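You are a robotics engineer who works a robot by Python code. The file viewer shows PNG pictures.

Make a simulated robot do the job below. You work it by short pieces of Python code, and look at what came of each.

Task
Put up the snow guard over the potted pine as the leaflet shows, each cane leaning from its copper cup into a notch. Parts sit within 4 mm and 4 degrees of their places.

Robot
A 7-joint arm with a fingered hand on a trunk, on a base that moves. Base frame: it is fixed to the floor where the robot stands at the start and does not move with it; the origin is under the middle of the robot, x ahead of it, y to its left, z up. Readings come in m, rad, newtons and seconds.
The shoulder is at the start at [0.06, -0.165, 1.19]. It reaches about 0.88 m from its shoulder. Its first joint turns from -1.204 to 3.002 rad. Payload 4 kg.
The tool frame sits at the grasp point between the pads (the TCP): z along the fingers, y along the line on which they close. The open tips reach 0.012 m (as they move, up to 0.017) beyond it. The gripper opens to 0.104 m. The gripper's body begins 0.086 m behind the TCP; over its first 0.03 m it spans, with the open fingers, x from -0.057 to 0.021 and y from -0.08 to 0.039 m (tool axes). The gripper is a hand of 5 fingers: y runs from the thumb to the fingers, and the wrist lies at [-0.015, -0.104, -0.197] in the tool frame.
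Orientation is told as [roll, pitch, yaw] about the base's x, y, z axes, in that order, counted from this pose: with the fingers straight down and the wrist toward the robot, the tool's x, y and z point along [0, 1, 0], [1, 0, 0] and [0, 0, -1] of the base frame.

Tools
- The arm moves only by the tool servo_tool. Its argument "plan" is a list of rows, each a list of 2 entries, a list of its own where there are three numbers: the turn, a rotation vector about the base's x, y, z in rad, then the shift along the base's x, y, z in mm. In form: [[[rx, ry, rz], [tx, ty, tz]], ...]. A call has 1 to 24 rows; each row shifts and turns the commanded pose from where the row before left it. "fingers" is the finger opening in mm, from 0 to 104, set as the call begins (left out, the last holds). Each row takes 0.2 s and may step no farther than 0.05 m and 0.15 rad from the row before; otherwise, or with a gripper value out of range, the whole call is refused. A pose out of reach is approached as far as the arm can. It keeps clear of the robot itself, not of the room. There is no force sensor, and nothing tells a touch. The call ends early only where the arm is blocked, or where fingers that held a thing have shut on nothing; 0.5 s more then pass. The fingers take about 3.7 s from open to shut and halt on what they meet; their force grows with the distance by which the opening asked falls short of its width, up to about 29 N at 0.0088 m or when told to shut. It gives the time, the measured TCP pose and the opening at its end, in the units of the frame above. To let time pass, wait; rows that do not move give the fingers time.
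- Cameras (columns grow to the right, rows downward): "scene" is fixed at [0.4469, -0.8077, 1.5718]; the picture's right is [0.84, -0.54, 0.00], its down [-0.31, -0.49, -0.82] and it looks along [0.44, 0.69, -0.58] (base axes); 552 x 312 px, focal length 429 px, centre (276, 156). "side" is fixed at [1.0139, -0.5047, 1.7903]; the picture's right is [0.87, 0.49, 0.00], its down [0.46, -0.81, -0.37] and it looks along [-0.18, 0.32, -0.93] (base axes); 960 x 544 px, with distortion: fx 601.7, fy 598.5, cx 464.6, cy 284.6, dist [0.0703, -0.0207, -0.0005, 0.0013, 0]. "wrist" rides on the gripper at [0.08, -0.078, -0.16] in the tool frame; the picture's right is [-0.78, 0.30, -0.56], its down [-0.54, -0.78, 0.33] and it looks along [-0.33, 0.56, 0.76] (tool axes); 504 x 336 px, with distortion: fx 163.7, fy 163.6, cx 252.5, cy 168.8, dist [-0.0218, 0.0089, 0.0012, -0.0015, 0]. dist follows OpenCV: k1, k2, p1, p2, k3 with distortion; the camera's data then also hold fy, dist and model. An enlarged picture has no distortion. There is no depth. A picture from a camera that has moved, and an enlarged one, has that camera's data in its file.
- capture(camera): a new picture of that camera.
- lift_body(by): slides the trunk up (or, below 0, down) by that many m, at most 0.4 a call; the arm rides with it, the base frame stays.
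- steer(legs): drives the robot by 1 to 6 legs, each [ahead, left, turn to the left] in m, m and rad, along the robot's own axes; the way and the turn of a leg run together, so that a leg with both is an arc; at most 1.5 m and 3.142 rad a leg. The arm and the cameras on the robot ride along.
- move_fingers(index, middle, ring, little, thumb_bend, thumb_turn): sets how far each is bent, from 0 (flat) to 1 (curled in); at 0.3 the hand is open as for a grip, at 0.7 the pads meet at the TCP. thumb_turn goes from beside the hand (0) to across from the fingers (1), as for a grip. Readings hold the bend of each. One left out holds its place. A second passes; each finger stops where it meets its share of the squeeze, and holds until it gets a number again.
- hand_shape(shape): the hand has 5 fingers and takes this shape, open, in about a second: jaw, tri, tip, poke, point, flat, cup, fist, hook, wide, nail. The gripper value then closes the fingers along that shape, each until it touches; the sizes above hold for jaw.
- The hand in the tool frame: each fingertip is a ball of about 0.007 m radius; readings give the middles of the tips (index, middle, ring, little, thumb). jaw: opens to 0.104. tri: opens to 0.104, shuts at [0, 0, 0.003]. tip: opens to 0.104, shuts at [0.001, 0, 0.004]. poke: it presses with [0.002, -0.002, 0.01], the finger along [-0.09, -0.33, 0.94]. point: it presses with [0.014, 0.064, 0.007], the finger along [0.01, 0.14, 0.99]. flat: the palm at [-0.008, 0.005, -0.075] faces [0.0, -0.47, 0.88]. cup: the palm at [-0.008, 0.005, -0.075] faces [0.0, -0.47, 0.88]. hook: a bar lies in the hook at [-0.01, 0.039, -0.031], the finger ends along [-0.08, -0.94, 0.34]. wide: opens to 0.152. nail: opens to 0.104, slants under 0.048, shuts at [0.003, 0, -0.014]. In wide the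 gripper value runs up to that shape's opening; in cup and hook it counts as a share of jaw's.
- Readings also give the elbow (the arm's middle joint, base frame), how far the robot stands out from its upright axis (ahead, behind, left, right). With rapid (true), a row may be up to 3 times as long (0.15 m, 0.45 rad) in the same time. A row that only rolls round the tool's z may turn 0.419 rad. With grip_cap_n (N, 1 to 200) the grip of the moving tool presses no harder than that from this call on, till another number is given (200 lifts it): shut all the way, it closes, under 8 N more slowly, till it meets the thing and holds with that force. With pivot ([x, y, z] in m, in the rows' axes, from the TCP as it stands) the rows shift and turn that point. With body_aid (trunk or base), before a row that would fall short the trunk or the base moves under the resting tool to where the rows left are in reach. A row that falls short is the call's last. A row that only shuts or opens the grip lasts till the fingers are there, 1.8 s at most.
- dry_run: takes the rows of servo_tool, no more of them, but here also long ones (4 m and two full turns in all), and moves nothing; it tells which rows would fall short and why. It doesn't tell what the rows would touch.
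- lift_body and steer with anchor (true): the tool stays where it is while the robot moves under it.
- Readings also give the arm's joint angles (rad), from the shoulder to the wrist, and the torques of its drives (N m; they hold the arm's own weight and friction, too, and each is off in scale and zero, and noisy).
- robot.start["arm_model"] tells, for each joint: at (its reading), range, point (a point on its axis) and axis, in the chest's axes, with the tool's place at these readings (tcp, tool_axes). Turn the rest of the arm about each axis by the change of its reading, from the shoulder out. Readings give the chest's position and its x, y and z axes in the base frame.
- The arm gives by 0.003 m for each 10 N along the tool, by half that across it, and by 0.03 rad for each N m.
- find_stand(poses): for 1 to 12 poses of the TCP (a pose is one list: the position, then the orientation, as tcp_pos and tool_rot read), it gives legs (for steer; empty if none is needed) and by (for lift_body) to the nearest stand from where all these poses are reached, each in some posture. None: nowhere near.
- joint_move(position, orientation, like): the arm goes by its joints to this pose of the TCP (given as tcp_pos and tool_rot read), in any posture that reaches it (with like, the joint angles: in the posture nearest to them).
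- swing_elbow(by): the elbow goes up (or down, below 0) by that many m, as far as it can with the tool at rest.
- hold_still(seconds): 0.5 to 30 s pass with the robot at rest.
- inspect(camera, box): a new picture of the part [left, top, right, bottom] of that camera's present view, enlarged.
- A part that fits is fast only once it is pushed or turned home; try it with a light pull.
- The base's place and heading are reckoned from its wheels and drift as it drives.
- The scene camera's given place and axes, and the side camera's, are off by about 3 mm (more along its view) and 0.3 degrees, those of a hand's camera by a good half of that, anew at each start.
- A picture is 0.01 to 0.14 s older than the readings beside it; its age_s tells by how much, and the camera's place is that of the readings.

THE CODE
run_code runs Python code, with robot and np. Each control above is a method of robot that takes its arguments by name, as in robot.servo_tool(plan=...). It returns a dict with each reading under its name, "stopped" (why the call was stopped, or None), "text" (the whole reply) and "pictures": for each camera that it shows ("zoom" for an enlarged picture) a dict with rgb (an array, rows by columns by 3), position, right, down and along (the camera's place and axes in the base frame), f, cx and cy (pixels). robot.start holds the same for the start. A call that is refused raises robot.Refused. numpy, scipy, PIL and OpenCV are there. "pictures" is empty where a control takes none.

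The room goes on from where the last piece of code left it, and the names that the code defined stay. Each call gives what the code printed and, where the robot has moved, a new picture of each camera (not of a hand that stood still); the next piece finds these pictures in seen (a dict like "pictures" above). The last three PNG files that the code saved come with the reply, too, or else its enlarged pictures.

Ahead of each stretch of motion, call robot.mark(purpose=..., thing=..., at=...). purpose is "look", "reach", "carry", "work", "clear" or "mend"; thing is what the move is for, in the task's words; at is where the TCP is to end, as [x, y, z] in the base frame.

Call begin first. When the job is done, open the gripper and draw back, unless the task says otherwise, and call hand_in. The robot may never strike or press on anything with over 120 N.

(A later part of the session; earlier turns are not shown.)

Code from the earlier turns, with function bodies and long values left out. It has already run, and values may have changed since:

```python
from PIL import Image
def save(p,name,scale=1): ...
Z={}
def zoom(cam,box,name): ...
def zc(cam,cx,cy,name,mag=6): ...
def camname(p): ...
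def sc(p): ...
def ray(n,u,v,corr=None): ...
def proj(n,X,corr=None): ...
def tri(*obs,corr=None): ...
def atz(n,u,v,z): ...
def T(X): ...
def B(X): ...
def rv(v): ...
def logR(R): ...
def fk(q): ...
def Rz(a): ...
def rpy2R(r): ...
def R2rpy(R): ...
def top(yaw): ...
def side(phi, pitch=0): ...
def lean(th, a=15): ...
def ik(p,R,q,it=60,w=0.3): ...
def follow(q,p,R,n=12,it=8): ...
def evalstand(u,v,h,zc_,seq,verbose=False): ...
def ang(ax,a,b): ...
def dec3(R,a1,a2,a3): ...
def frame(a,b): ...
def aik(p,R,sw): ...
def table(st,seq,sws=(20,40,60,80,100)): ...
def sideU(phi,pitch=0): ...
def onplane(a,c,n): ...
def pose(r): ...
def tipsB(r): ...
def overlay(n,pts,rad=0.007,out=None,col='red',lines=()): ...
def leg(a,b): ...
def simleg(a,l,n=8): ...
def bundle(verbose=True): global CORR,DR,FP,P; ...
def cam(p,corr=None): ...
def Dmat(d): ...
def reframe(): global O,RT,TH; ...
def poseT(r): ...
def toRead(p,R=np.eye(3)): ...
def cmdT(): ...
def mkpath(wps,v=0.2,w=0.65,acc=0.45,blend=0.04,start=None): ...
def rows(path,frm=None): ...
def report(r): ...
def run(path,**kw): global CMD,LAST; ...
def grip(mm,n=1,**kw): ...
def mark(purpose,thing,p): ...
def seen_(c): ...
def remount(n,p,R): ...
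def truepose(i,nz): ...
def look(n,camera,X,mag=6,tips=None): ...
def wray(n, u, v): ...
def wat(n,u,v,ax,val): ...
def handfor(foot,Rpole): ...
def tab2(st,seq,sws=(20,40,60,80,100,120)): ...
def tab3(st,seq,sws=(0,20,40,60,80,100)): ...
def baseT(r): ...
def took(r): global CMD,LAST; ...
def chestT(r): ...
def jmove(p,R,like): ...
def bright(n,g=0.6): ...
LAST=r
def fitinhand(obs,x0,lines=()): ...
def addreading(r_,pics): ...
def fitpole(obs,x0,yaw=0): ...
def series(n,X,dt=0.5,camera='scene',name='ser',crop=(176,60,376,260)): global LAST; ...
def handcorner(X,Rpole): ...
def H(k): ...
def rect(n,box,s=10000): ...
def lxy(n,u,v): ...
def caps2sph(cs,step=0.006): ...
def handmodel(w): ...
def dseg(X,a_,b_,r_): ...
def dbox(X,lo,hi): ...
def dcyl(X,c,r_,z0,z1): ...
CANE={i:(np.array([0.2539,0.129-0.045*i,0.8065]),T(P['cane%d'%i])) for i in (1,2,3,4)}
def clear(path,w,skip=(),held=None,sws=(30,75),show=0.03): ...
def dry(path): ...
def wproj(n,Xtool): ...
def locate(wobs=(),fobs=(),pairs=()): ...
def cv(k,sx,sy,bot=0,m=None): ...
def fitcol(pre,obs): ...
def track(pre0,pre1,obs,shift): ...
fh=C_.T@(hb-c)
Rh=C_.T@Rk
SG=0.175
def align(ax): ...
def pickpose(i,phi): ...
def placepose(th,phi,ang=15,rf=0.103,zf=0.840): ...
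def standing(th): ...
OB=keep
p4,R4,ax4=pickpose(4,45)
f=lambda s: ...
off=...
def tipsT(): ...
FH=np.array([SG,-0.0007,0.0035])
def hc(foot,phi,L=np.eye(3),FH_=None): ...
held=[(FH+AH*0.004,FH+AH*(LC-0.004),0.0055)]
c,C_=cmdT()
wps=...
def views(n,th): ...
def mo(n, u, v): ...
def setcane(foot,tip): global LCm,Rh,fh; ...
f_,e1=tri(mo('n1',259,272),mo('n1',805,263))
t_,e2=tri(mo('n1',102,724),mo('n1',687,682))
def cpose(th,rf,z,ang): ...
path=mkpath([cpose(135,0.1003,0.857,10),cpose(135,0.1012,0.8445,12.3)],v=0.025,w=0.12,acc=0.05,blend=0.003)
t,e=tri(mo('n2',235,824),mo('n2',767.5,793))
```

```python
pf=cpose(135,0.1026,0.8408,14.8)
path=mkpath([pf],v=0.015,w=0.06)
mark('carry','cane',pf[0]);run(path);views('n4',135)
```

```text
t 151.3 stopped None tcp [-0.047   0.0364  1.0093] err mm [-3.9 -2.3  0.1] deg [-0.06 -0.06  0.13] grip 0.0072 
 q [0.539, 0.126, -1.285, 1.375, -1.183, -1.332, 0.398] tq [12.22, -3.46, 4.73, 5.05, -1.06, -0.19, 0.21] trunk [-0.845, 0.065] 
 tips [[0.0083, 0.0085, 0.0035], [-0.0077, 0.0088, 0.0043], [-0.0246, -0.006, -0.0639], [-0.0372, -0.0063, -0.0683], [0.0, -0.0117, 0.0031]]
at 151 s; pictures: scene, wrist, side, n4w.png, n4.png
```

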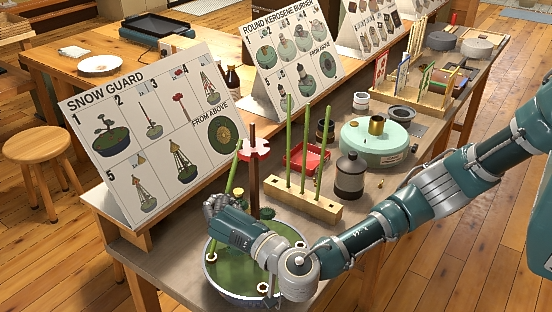

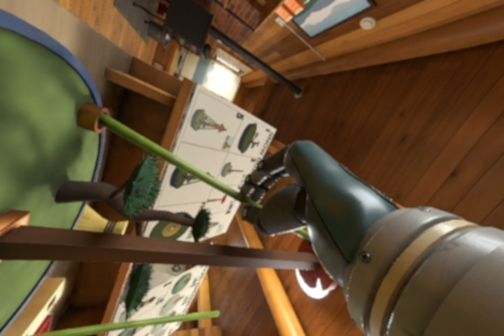

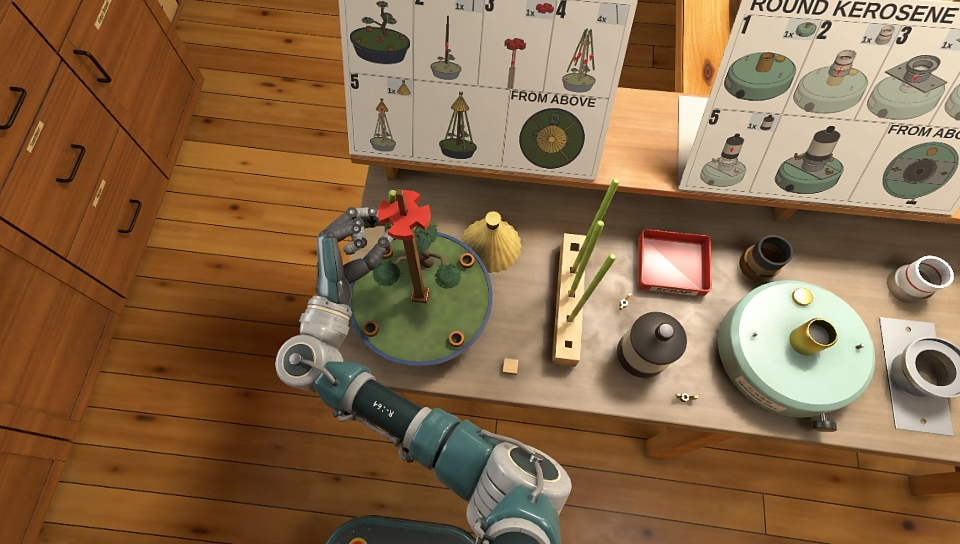

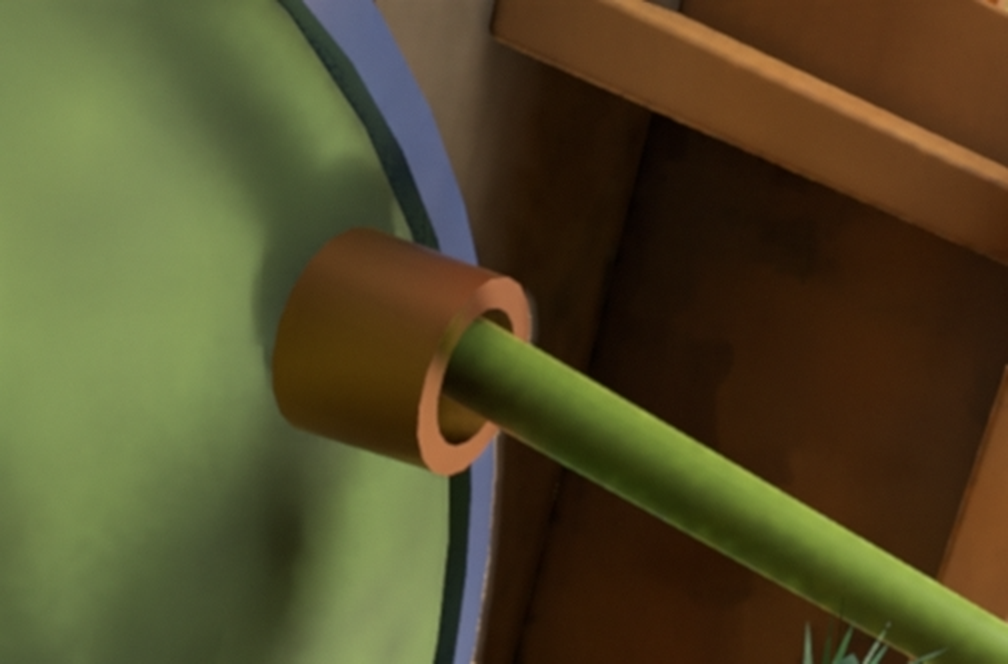

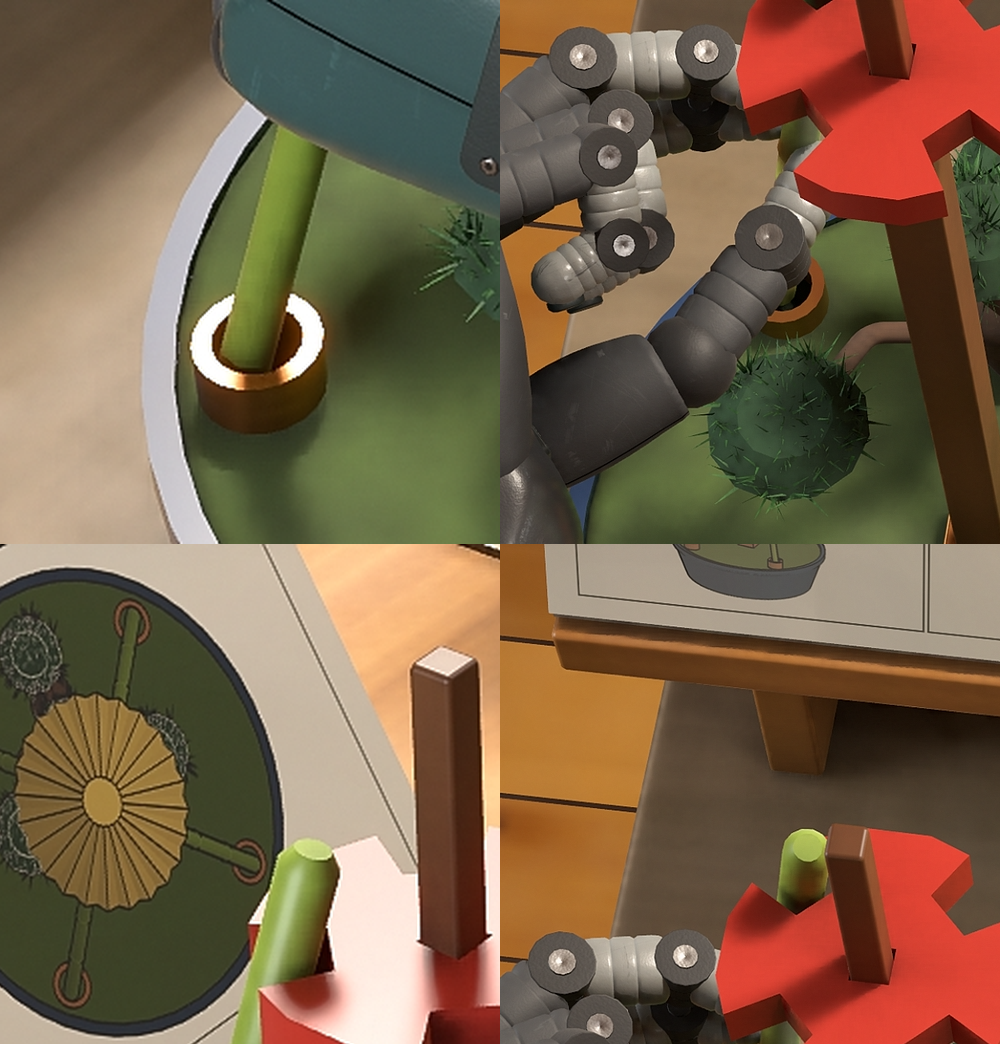

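```python
t,e=tri(mo('n4',313,850),mo('n4',804.5,845)); print(T(t),e)
OB['s135']=standing(135)
p0,R0=cmdT();print(p0,R0)
print(list(OB))
for w in (16,20,24,28):
    clear(mkpath([(p0-R0[:,2]*0.05,R0)],v=0.05),w)
p3,R3,ax3=pickpose(3,45);print(p3,R3,ax3,CANE)
```

```text
[-0.0148  0.015   1.1504] -0.7865716703188055
[-0.0431  0.0386  1.0092] [[-0.2123 -0.6797  0.7021]
 [ 0.1628  0.6838  0.7112]
 [-0.9635  0.2653 -0.0346]]
['table', 'pot', 'rack', 'pole', 'tree', 'cap', 'chimney', 'shelf', 'leaflet', 'leaflet2', 'cane1', 'cane2', 'cane3', 'collar', 's135']
clear: s135 3mm(finger@0), tree 22mm(thumb@0), pole 25mm(thumb@0) | rows 6
clear: s135 5mm(finger@0), tree 21mm(thumb@0), pole 23mm(thumb@0) | rows 6
clear: s135 7mm(finger@0), tree 21mm(thumb@0), pole 21mm(thumb@0) | rows 6
clear: s135 9mm(finger@0), pole 20mm(thumb@0), tree 20mm(thumb@0) | rows 6
[ 0.2553 -0.0127  0.9611] [[-0.0284 -0.7065  0.7071]
 [ 0.0306  0.7065  0.7071]
 [-0.9991  0.0417  0.0016]] [ 0.0284 -0.0306  0.9991] {1: (array([0.2539, 0.084 , 0.8065]), array([0.2626, 0.0942, 1.1053])), 2: (array([0.2539, 0.039 , 0.8065]), array([0.2453, 0.0297, 1.105 ])), 3: (array([ 0.2539, -0.006 ,  0.8065]), array([ 0.2624, -0.0152,  1.105 ])), 4: (array([ 0.2539, -0.051 ,  0.8065]), array([ 0.2454, -0.0405,  1.105 ]))}
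at 151 s; pictures: none, as the robot has not moved
```

```python
pre=p3-R3[:,2]*0.03-off
path=mkpath([(p0-R0[:,2]*0.045,R0,0.07),([-0.072,-0.062,1.005],sideU(45)),([0.10,-0.085,0.985],sideU(45)),(p3-R3[:,2]*0.075-off,R3),(pre,R3,0.08)])
clear(path,24);dry(path)
mark('clear','cane',p0);grip(24,1);views('n5',135)
```

```text
clear: s135 7mm(finger@0), cane3 19mm(finger@16), tree 22mm(thumb@0), pole 22mm(thumb@0) | rows 17
every row is in reach
t 152.8 stopped None tcp [-0.0471  0.0363  1.0092] err mm [-4.1 -2.3  0. ] deg [-25.89 -99.38  92.14] grip 0.0241 
 q [0.539, 0.126, -1.285, 1.374, -1.183, -1.332, 0.398] tq [12.48, -3.7, 4.9, 5.28, -1.02, -0.13, 0.14] trunk [-0.845, 0.065] 
 tips [[0.0089, 0.019, 0.0039], [-0.0082, 0.0186, 0.0045], [-0.0253, -0.0047, -0.0579], [-0.0359, -0.0094, -0.0643], [0.0004, -0.0212, 0.0025]]
at 153 s; pictures: scene, wrist, side, n5w.png, n5.png
```

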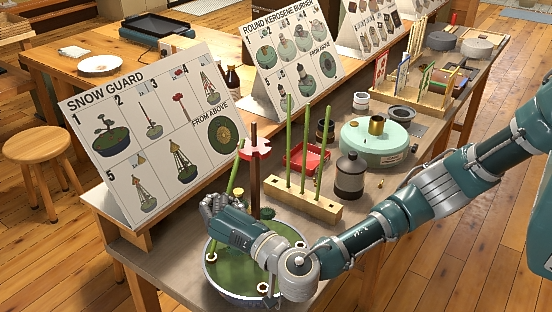

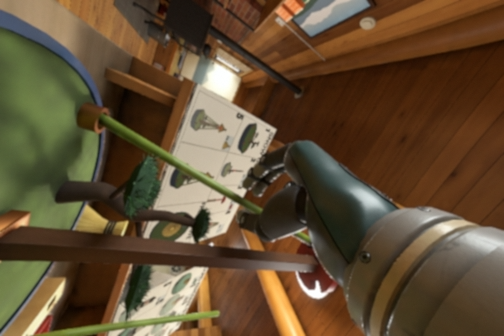

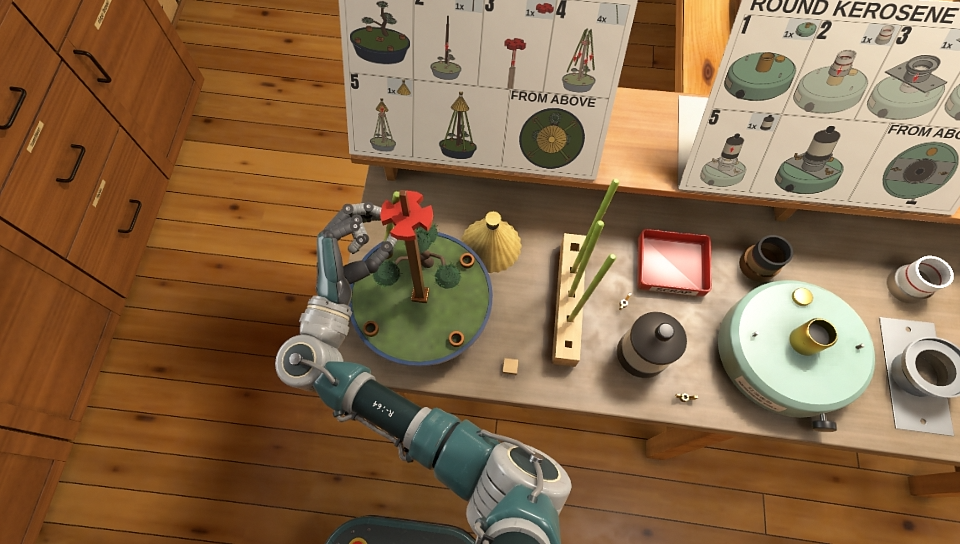

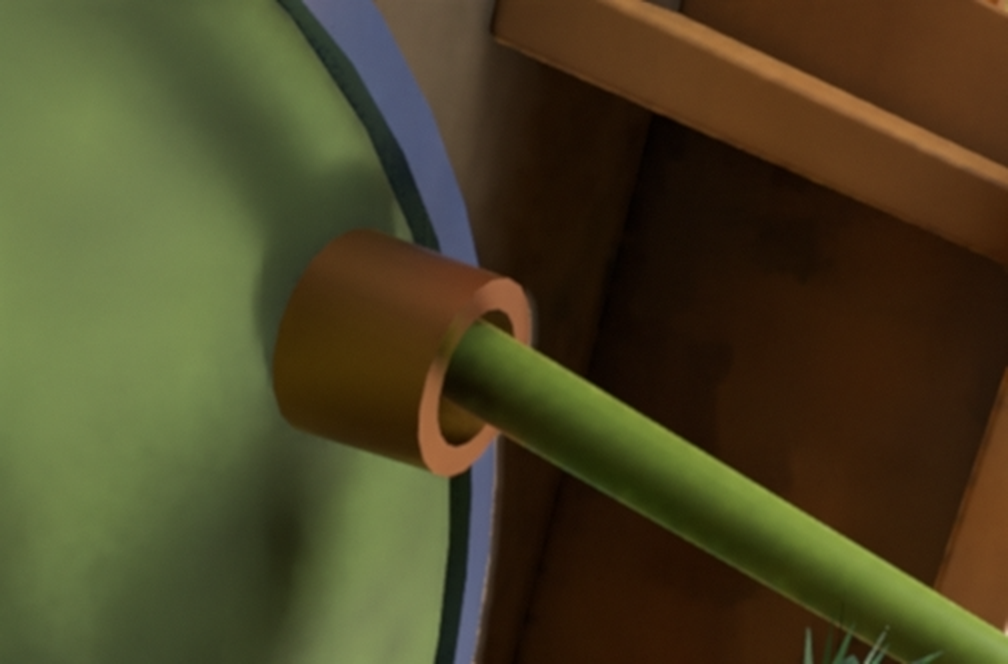

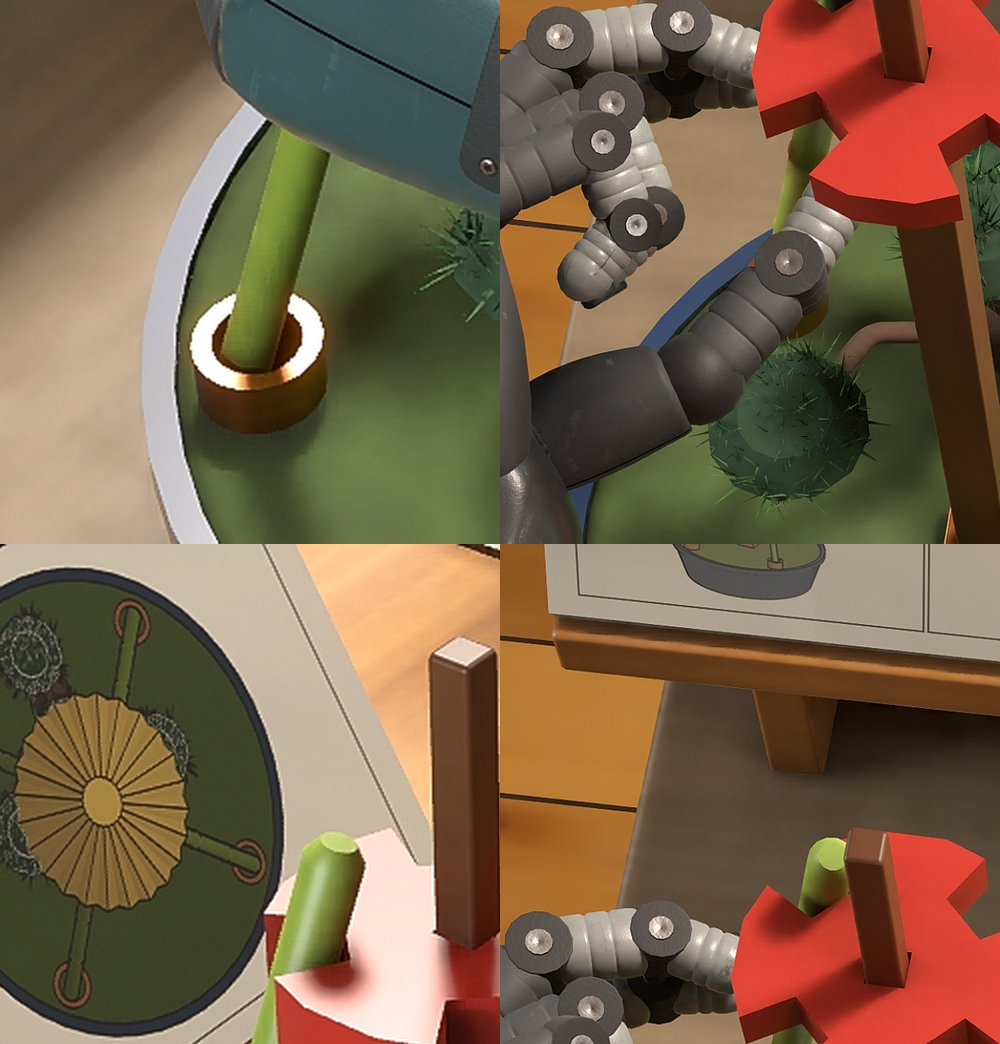

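```python
t,e=tri(mo('n5',463,651),mo('n5',866,844)); print('pole tip',T(t),e)
t,e=tri(mo('n4',444,661),mo('n4',848,840)); print('pole tip before',T(t),e)
t,e=tri(mo('n5',337,843),mo('n5',827.5,854.5)); print('cane',T(t),e)
print(LAST['tool_rot'],LAST['text'])
```

```text
pole tip [ 0.0035 -0.0009  1.1818] -0.42595864309407416
pole tip before [-0.0002 -0.0002  1.1816] -0.26805742834439683
cane [-0.01    0.0141  1.1494] -0.5416988012173982
[-1.535, -0.267, 2.728] time: 152.8
tcp_pos: [0.7237, -0.2064, 1.0092]
tool_rot: [-1.535, -0.267, 2.728]
grip_width: 0.0241
shape: tri
bend: [0.61, 0.61, 0.97, 0.98, 0.61, 1.0]
fingertips: [[0.0089, 0.019, 0.0039], [-0.0082, 0.0186, 0.0045], [-0.0253, -0.0047, -0.0579], [-0.0359, -0.0094, -0.0643], [0.0004, -0.0212, 0.0025]]
joint angles: [0.539, 0.126, -1.285, 1.374, -1.183, -1.332, 0.398]
joint torques: [12.48, -3.7, 4.9, 5.28, -1.02, -0.13, 0.14]
elbow: [1.0544, -0.4544, 1.0623]
joints allow a turn about the tool's z of: [1.047, -2.443]
trunk travel left (down, up): [-0.845, 0.065]
robot x, y, heading: [0.968, -0.7438, 1.944]
stands out: [0.621, 0.24, 0.24, 0.261]
chest position: [0.9691, -0.7424, 1.349]
chest axes: [[-0.3664, 0.9305, -0.0022], [-0.9305, -0.3664, 0.0009], [0.0001, 0.0023, 1.0]]
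at 153 s; pictures: none, as the robot has not moved
```

```python
import types,dis
def usedglobals():
    U={}
    def walk(co,n):
        for i in dis.get_instructions(co):
            if i.opname=='LOAD_GLOBAL': U.setdefault(i.argval,set()).add(n)
        for c_ in co.co_consts:
            if isinstance(c_,types.CodeType): walk(c_,n)
    for n_,f_ in list(globals().items())+list(OB.items()):
        if isinstance(f_,types.FunctionType) and f_.__globals__ is globals(): walk(f_.__code__,n_)
    return {k:v for k,v in U.items() if k in globals() and not callable(globals()[k]) and not isinstance(globals()[k],types.ModuleType)}
for k_,v_ in usedglobals().items(): print(k_,sorted(v_))
```

```text
robot ['dry', 'jmove', 'look', 'mark', 'run', 'seen_', 'series', 'zoom']
Z ['bright', 'bundle', 'overlay', 'proj', 'ray', 'rect', 'remount', 'series', 'track', 'views', 'wproj', 'wray', 'zoom']
DR ['baseT', 'bundle', 'cam', 'chestT', 'cmdT', 'poseT', 'toRead', 'truepose']
O ['B', 'T']
RT ['B', 'T', 'chestT', 'cmdT', 'onplane', 'poseT', 'toRead', 'truepose']
PT ['fk']
AX ['fk']
q0 ['evalstand', 'fk']
TP ['fk']
TA ['fk']
R0 ['R2rpy', 'rpy2R', 'top']
RNG ['aik', 'evalstand', 'ik']
WT ['aik', 'clear', 'handmodel']
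SH ['aik']
Ds ['aik']
i0 ['aik']
q4s ['aik']
AZ ['aik']
PZ ['aik']
RZ0 ['aik']
TH ['baseT', 'reframe']
OP ['Dmat']
OBS ['bundle']
FEAT ['bundle']
RD ['addreading', 'bundle', 'truepose']
P ['bundle', 'reframe']
FP ['bundle']
CORR ['bundle', 'cam0', 'wproj', 'wray']
TIPO ['bundle']
CMD ['cmdT', 'rows']
LAST ['clear', 'fitinhand', 'look', 'tipsT']
MP ['look', 'remount', 'wproj', 'wray']
MR ['look', 'remount', 'wproj', 'wray']
Rh ['handfor']
fh ['handfor']
a ['handcorner']
cref ['H']
k0 ['H']
Cref ['H']
lc ['lxy', 'rect']
ex ['lxy', 'rect']
ey ['leaflet', 'leaflet2', 'lxy', 'rect']
ln ['leaflet', 'leaflet2', 'lxy']
OB ['clear', 'usedglobals']
CM ['cv']
TT ['fitcol', 'track']
CANE ['cane1', 'cane2', 'cane3', 'pickpose']
LC ['pickpose']
SG ['pickpose', 'placepose', 'setcane']
off ['hc', 'setcane', 'tipsT']
oR ['tipsT']
FH ['hc']
LCm ['setcane']
BL ['leaflet', 'leaflet2']
at 153 s; pictures: none, as the robot has not moved
```

```python
R0=np.array([[0,1,0],[1,0,0],[0,0,-1.]]).T
report(LAST)
pc_,Rc_=cmdT()
pk,Rk,axk=pickpose(3,45)
path=mkpath([(pc_-Rc_[:,2]*0.045,Rc_,0.07),([-0.072,-0.062,1.005],sideU(45)),([0.10,-0.085,0.985],sideU(45)),(pk-Rk[:,2]*0.075-off,Rk),(pk-Rk[:,2]*0.025-off,Rk,0.08)])
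clear(path,24)
if dry(path):
    mark('reach','cane',pk);run(path)
    look('k1','side',pk-Rk[:,2]*0.015,6);look('k2','scene',pk-Rk[:,2]*0.015,6);look('k3','wrist',pk,4)
```

```text
t 152.8 stopped None tcp [-0.0471  0.0363  1.0092] err mm [-4.1 -2.3  0. ] deg [-0.06 -0.06  0.13] grip 0.0241 
 q [0.539, 0.126, -1.285, 1.374, -1.183, -1.332, 0.398] tq [12.48, -3.7, 4.9, 5.28, -1.02, -0.13, 0.14] trunk [-0.845, 0.065] 
 tips [[0.0089, 0.019, 0.0039], [-0.0082, 0.0186, 0.0045], [-0.0253, -0.0047, -0.0579], [-0.0359, -0.0094, -0.0643], [0.0004, -0.0212, 0.0025]]
clear: s135 7mm(finger@0), cane3 15mm(finger@17), tree 21mm(thumb@0), pole 22mm(thumb@0) | rows 18
every row is in reach
t 156.8 stopped None tcp [ 0.2377 -0.0344  0.9599] err mm [-3.1 -3.7  0.2] deg [-0.17  0.11  0.02] grip 0.0245 
 q [0.368, 0.873, -1.29, 1.759, -1.138, -1.215, 0.56] tq [8.99, 7.76, 6.22, 4.44, -0.78, -0.41, 0.19] trunk [-0.845, 0.065] 
 tips [[0.0089, 0.019, 0.0039], [-0.0082, 0.0186, 0.0045], [-0.0248, -0.0069, -0.055], [-0.037, -0.0088, -0.0614], [0.0004, -0.0212, 0.0025]]
at 157 s; pictures: scene, wrist, side, k1.png, k2.png, k3.png
```

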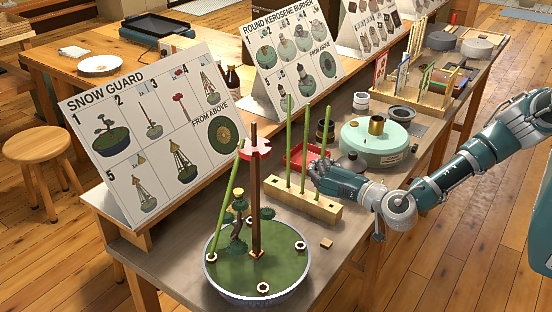

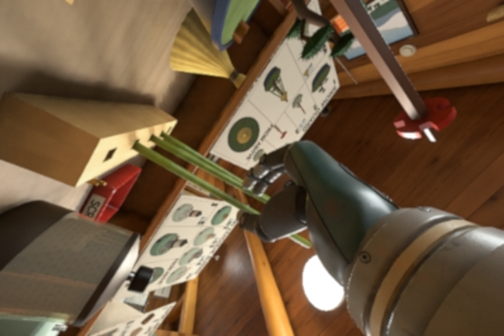

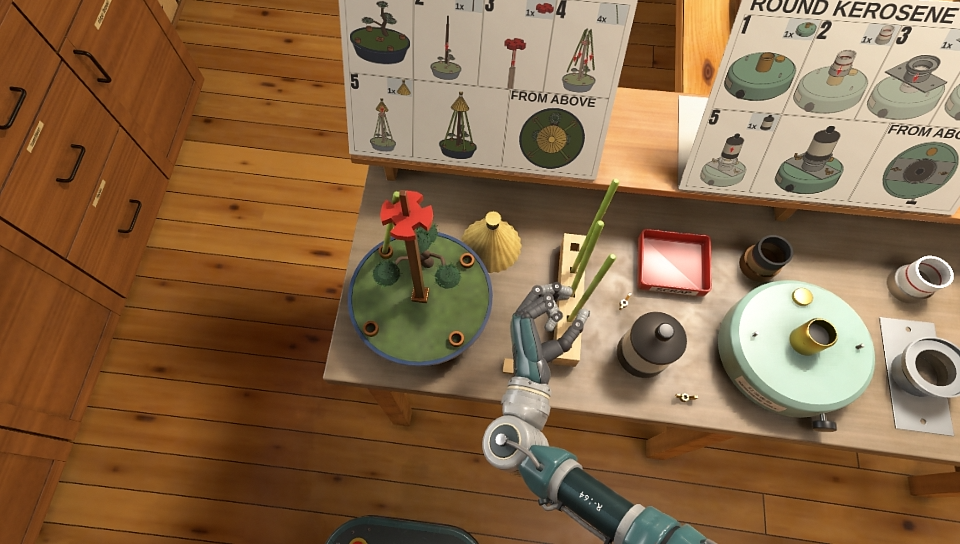

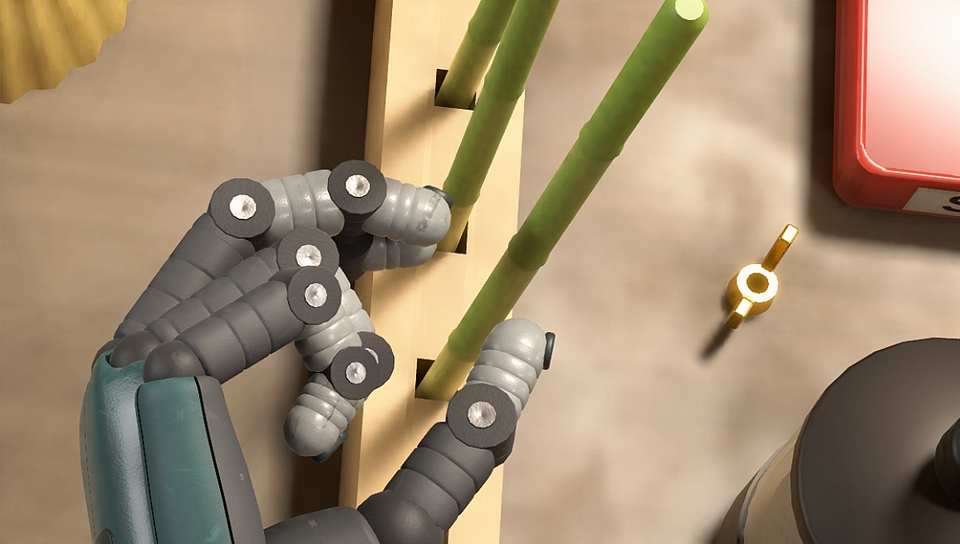

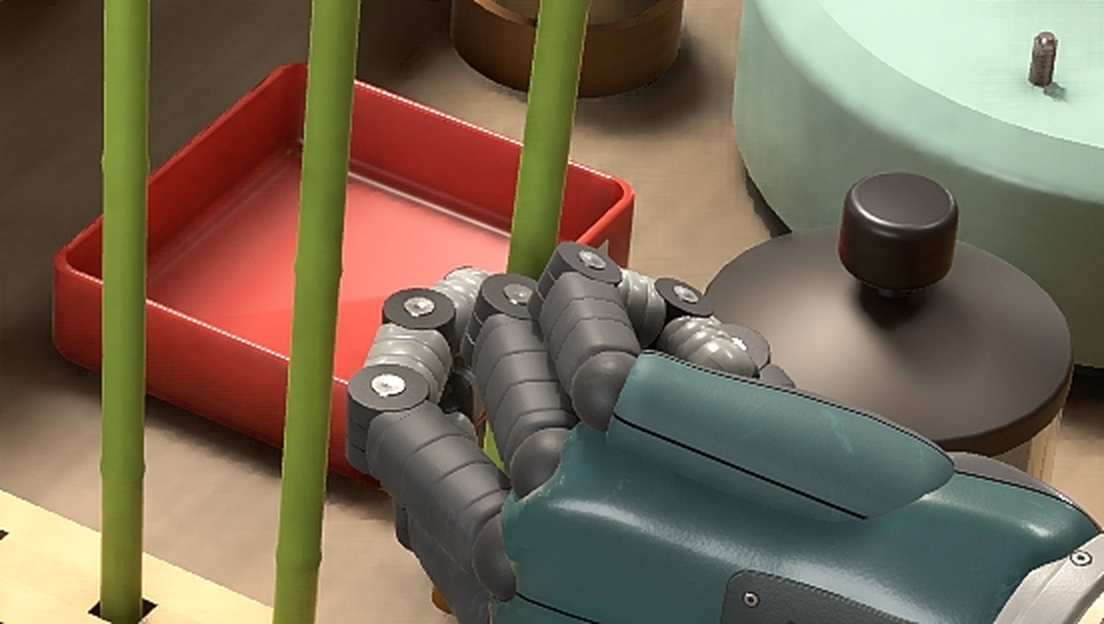

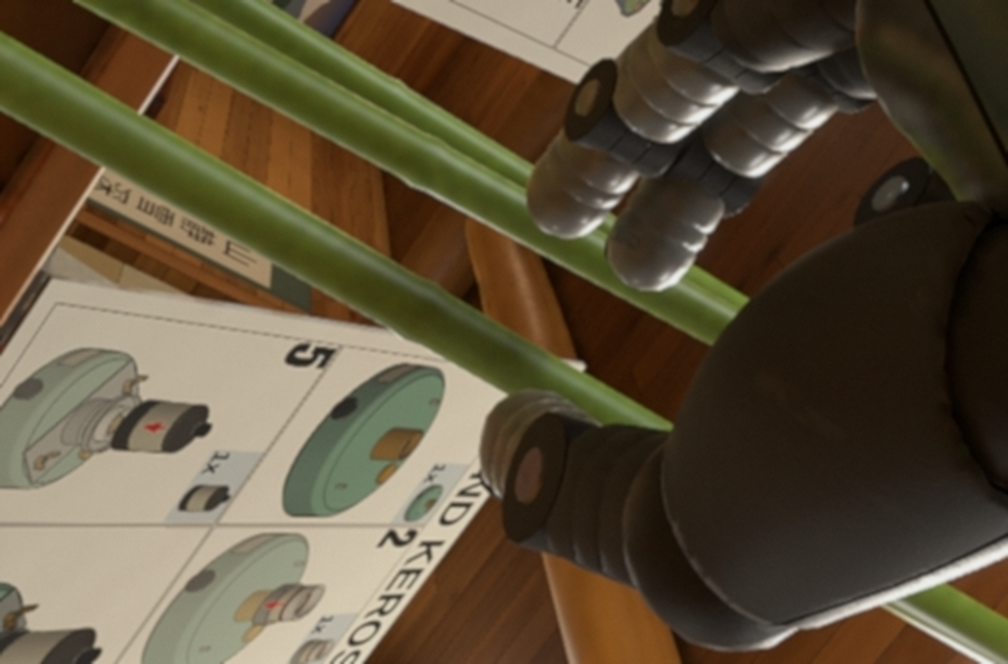

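```python
tp_=tipsT();print(tp_)
overlay('k1',B(np.vstack([tp_,pk+Rk@[0,-0.0007,0.0035]])))
```

```text
[[ 0.2267 -0.014   0.9529]
 [ 0.2279 -0.0143  0.97  ]
 [ 0.2544 -0.0436  0.9598]]
at 157 s; pictures: k1.png
```

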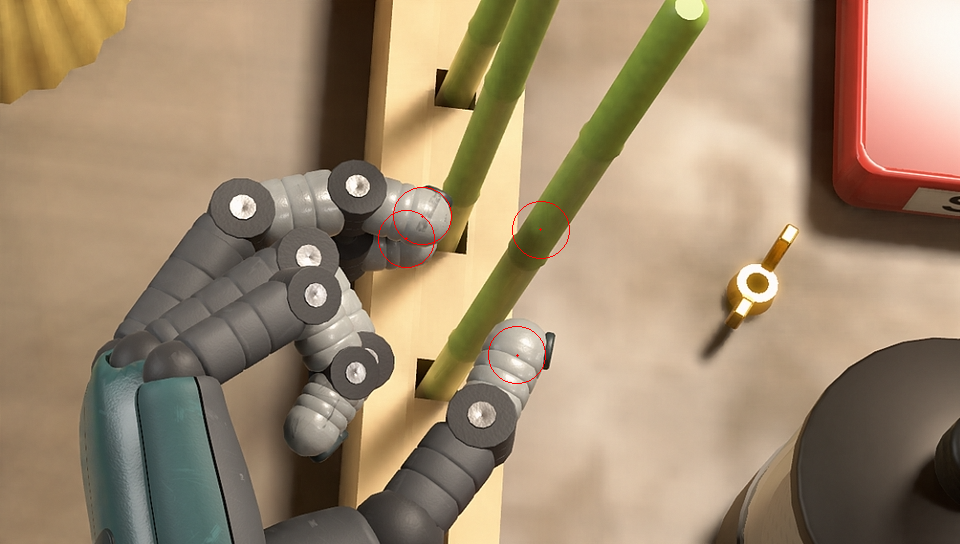

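```python
mark('reach','cane',pk)
run(mkpath([(pk-off,Rk)],v=0.04));grip(0,1,grip_cap_n=5)
look('k1','side',pk,6);look('k3','wrist',pk,4)
```

```text
t 158.1 stopped None tcp [ 0.2549 -0.0149  0.959 ] err mm [-3.6 -1.9 -0.7] deg [-0.17  0.11  0.02] grip 0.0245 
 q [0.389, 0.887, -1.274, 1.714, -1.131, -1.164, 0.6] tq [9.7, 7.66, 6.7, 3.84, -0.76, -0.45, 0.11] trunk [-0.845, 0.065] 
 tips [[0.0089, 0.019, 0.0039], [-0.0082, 0.0186, 0.0045], [-0.0248, -0.0069, -0.055], [-0.037, -0.0088, -0.0614], [0.0004, -0.0212, 0.0025]]
t 159.6 stopped None tcp [ 0.2545 -0.0146  0.959 ] err mm [-3.9 -1.6 -0.7] deg [-0.17  0.11  0.02] grip 0.0056 
 q [0.391, 0.885, -1.274, 1.712, -1.129, -1.164, 0.599] tq [9.35, 7.91, 6.61, 4.12, -0.82, -0.49, 0.09] trunk [-0.845, 0.065] 
 tips [[0.0085, 0.01, 0.0042], [-0.0091, 0.0092, 0.0044], [-0.025, -0.0069, -0.0579], [-0.036, -0.0074, -0.0641], [-0.0006, -0.0112, 0.0035]]
at 160 s; pictures: scene, wrist, side, k1.png, k3.png
```

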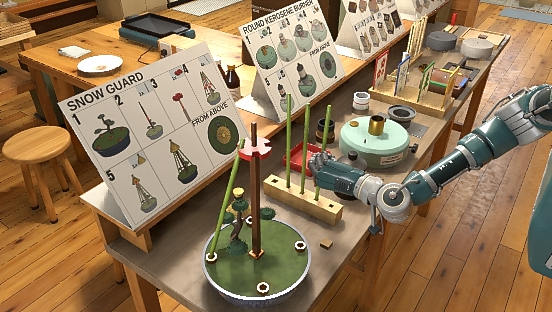

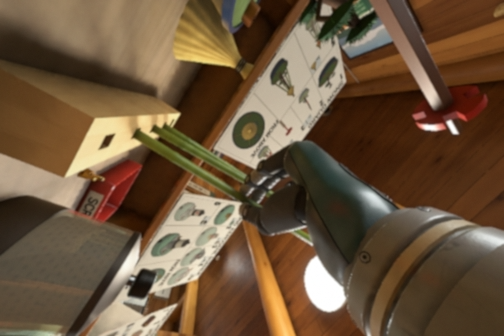

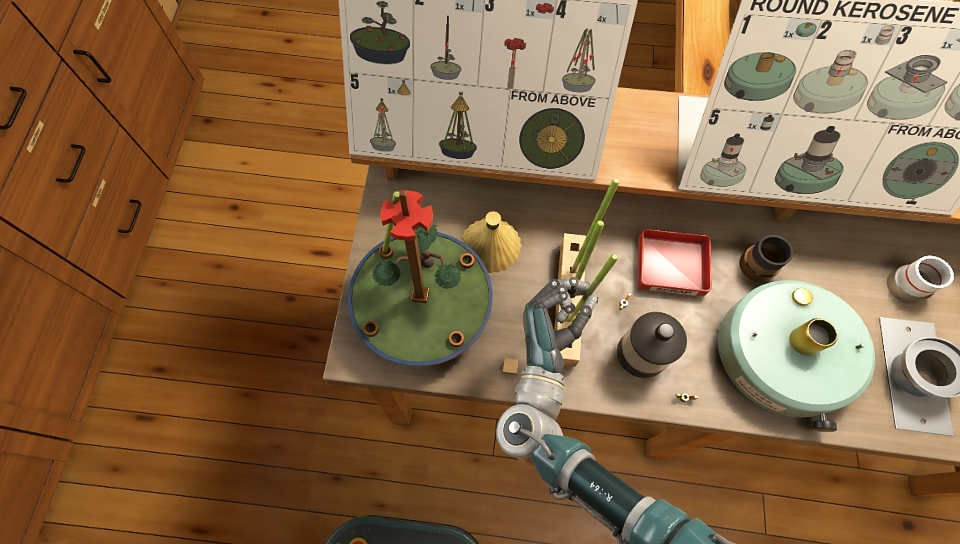

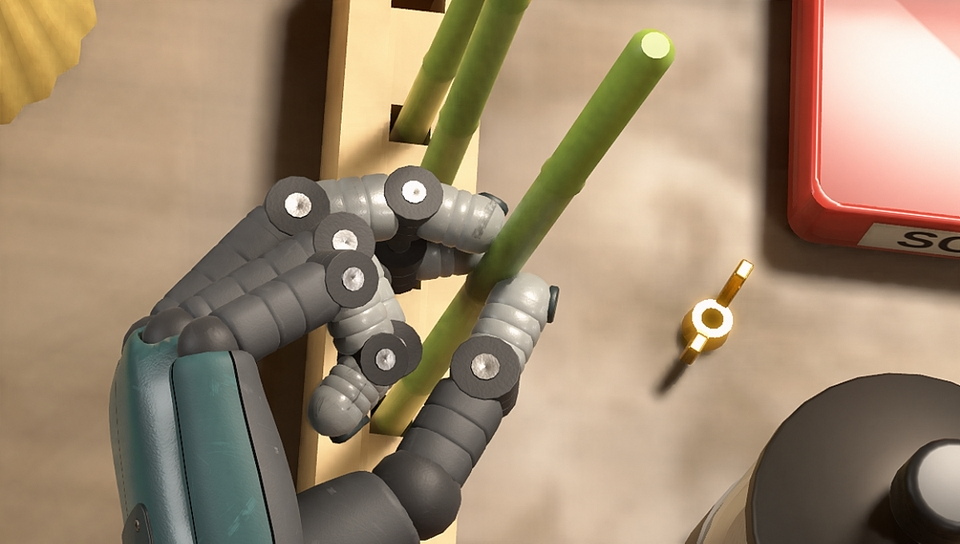

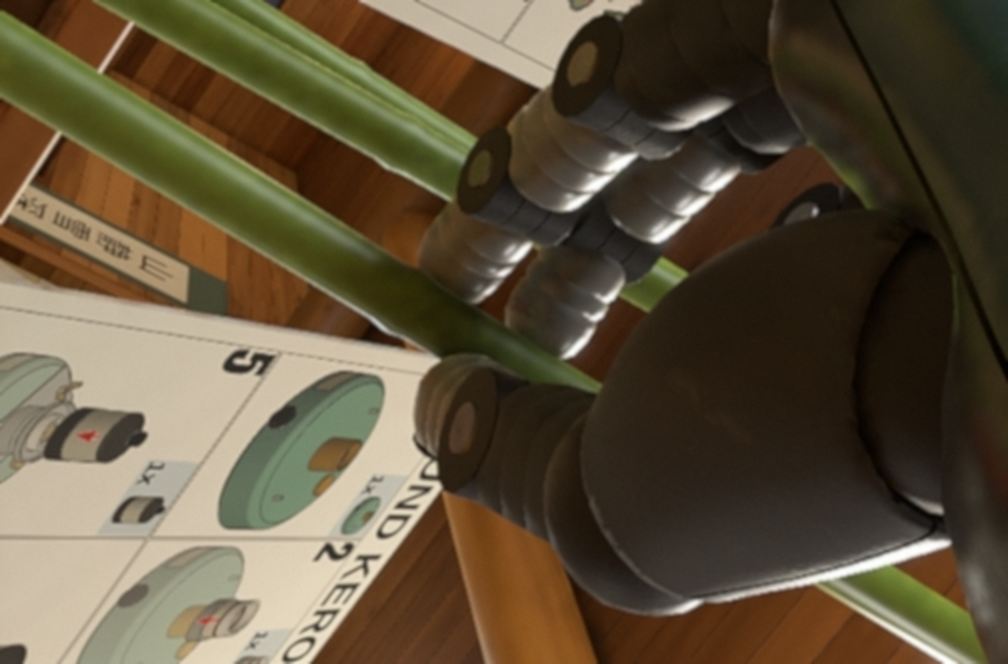

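```python
del OB['cane3']
pc_,Rc_=cmdT();print(FH,held)
cup=lambda th,z,r=0.0997:Rz(th)@np.array([r,0,z])
wp=[(pc_+axk*0.062,Rc_,0.07),hc([0.215,-0.06,0.89],47),hc([0.06,-0.105,0.895],52),hc(cup(225,0.888,0.104),55,lean(225,8)),hc(cup(225,0.863),55,lean(225,9))+(0.05,)]
path=mkpath(wp,v=0.16,acc=0.3,blend=0.02)
clear(path,8,held=held)
for p_,R_ in path: print((p_+off+R_@FH).round(3),end=' ')
ok=dry(path)
```

```text
[ 0.175  -0.0007  0.0035] [(array([ 0.171 , -0.0007,  0.0035]), array([-0.14  , -0.0007,  0.0035]), 0.0055)]
clear: rack -6mm(held@0), pot 7mm(held@20), table 8mm(held@0), collar 17mm(held@20), cane2 24mm(finger@0) | rows 21
[ 0.253 -0.006  0.792] [ 0.254 -0.006  0.805] [ 0.254 -0.006  0.819] [ 0.255 -0.007  0.832] [ 0.253 -0.01   0.844] [ 0.247 -0.019  0.857] [ 0.232 -0.038  0.873] [ 0.214 -0.057  0.887] [ 0.186 -0.068  0.891] [ 0.156 -0.077  0.892] [ 0.126 -0.086  0.893] [ 0.096 -0.094  0.894] [ 0.066 -0.102  0.895] [ 0.034 -0.099  0.893] [ 0.001 -0.091  0.891] [-0.032 -0.083  0.89 ] [-0.06  -0.077  0.889] [-0.07  -0.074  0.884] [-0.072 -0.072  0.877] [-0.071 -0.071  0.868] [-0.07  -0.07   0.863] every row is in reach
at 160 s; pictures: scene, wrist, side
```

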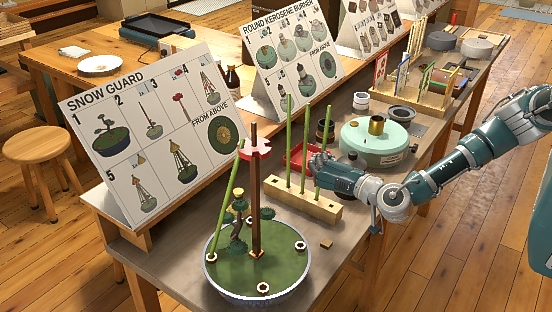

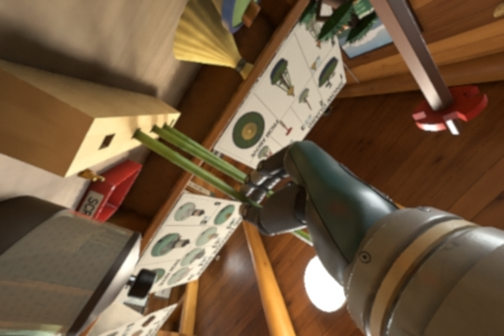

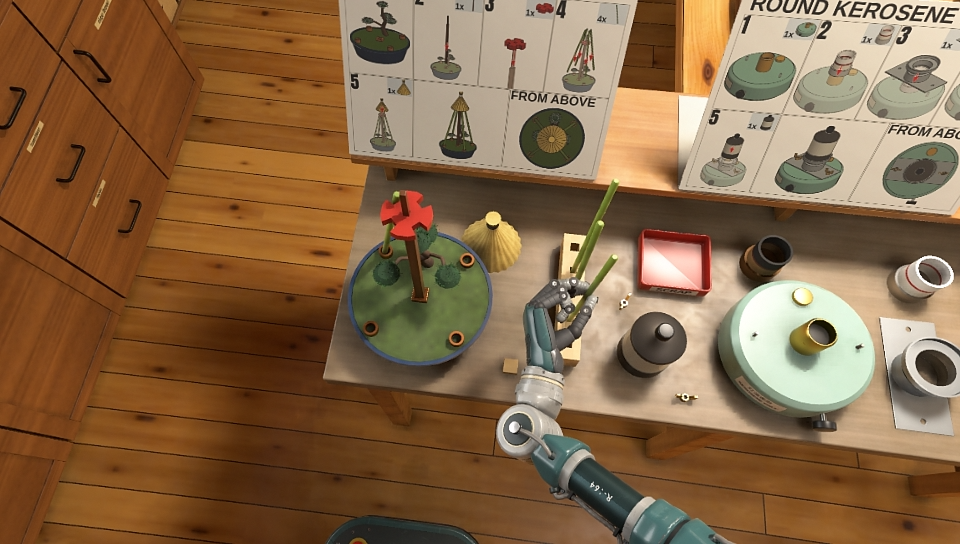

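```python
mark('carry','cane',path[-1][0]);run(path);views('o1',225)
```

```text
t 164.3 stopped None tcp [-0.0536 -0.0562  1.0351] err mm [-3.1 -2.3  0.1] deg [ 0.26  0.08 -0.08] grip 0.0061 
 q [0.463, 0.305, -1.346, 1.894, -0.922, -1.367, -0.026] tq [9.73, -2.46, 4.92, 5.83, -1.14, 0.21, 0.18] trunk [-0.845, 0.065] 
 tips [[0.0085, 0.01, 0.0042], [-0.0091, 0.0092, 0.0044], [-0.0251, -0.005, -0.0638], [-0.0357, -0.0059, -0.0696], [0.0, -0.0126, 0.0035]]
at 164 s; pictures: scene, wrist, side, o1w.png, o1.png
```

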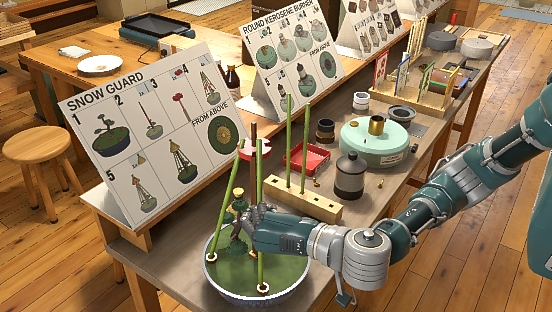

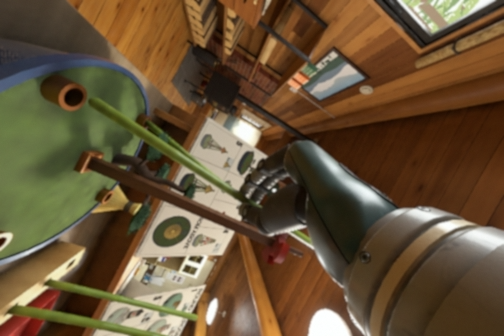

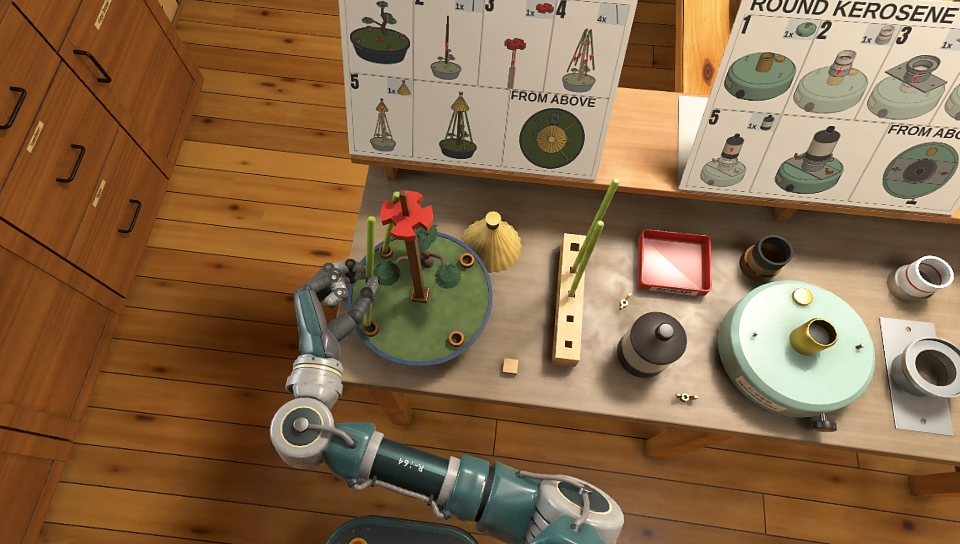

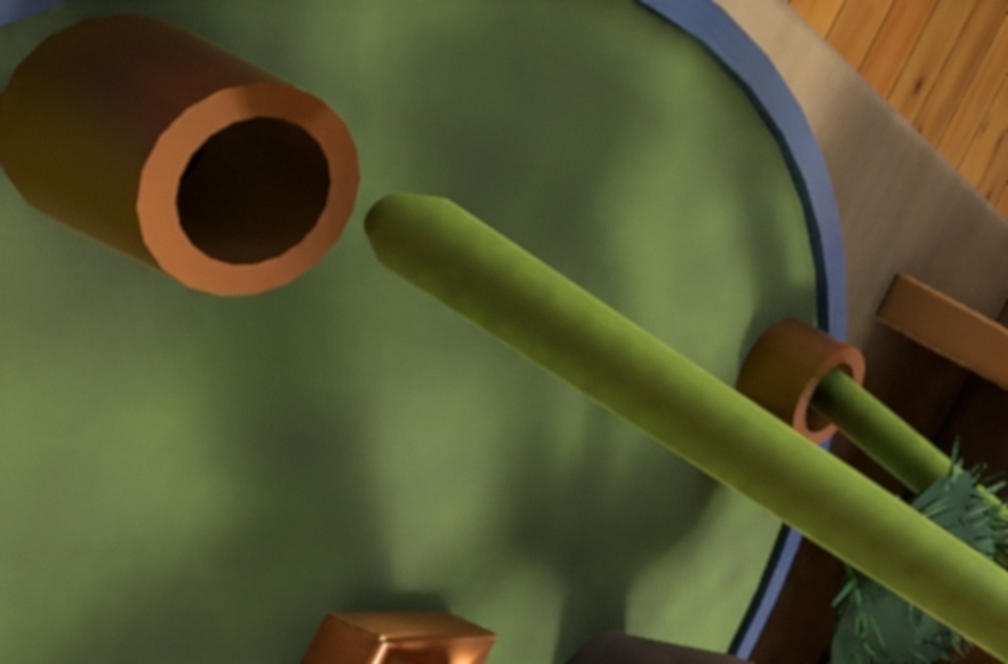

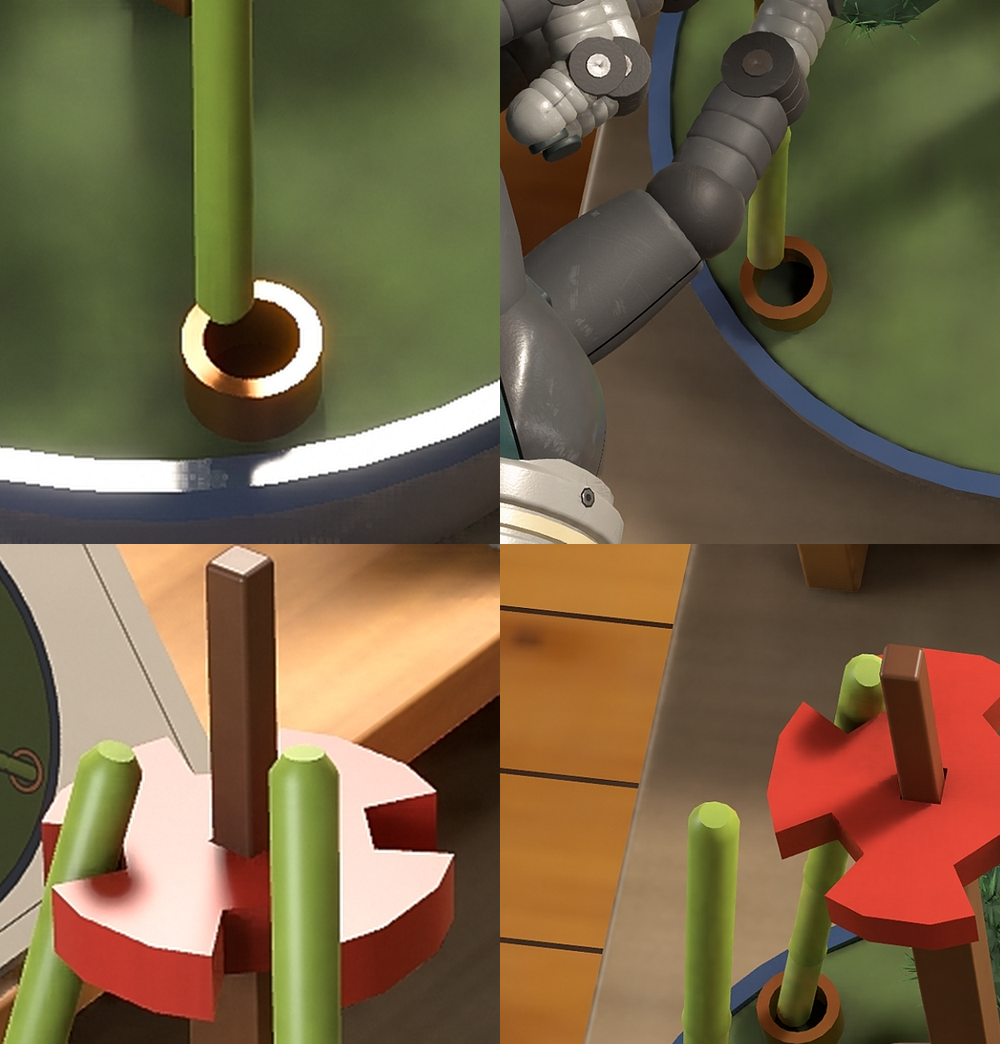

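```python
def tr(n,a_,b_):
    X_,e_=tri(mo(n,*a_),mo(n,*b_));print(T(X_),round(float(e_),2));return T(X_)
f_=tr('o1',(226,310),(766,255));t_=tr('o1',(304,753),(714,818));c_=tr('o1',(251.5,338.5),(783.5,277));tip_=tr('o1',(238.5,560),(903,661))
n1_=tr('o1',(224,908),(831,813))
setcane(f_,t_)
```

```text
[-0.0743 -0.0678  0.8622] -0.46
[-0.0276 -0.0364  1.177 ] 0.16
[-0.0705 -0.0703  0.8525] -0.14
[ 0.0036 -0.0006  1.1815] -0.14
[-0.0145 -0.0101  1.1326] -0.23
foot [-0.0743 -0.0678  0.8622] top [-0.0276 -0.0364  1.177 ] len 0.3197 lean 10.1 bearing -146.1 grip pt [ 0.001  -0.0024  0.0055]
at 164 s; pictures: none, as the robot has not moved
```

```python
def cp2(th,rf,z,gap,cen):
    d_=Rz(th)[:,0];f=d_*rf+[0,0,z];n=np.array([cen[0],cen[1],1.133])+d_*(0.0244+gap);return handfor(f,align(n-f))
cen=tip_*0.86
wp=[cp2(225,0.0997,0.8565,0.024,cen),cp2(225,0.1012,0.8455,0.013,cen),cp2(225,0.1026,0.8408,0.0008,cen)]
path=mkpath(wp,v=0.016,w=0.06,blend=0.003)
clear(path,8)
if dry(path):
    mark('carry','cane',wp[-1][0]);run(path);views('o2',225)
```

```text
clear:  | rows 11
every row is in reach
t 166.9 stopped None tcp [-0.0443 -0.0474  1.0114] err mm [-3.4 -2.9  0.9] deg [0.15 0.02 0.06] grip 0.0061 
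 q [0.454, 0.332, -1.302, 1.878, -0.827, -1.307, 0.01] tq [10.4, -1.28, 5.45, 5.63, -1.05, 0.22, 0.23] trunk [-0.845, 0.065] 
 tips [[0.0085, 0.01, 0.0042], [-0.0091, 0.0092, 0.0044], [-0.0251, -0.005, -0.0638], [-0.0357, -0.0059, -0.0696], [0.0, -0.0126, 0.0035]]
at 167 s; pictures: scene, wrist, side, o2w.png, o2.png
```

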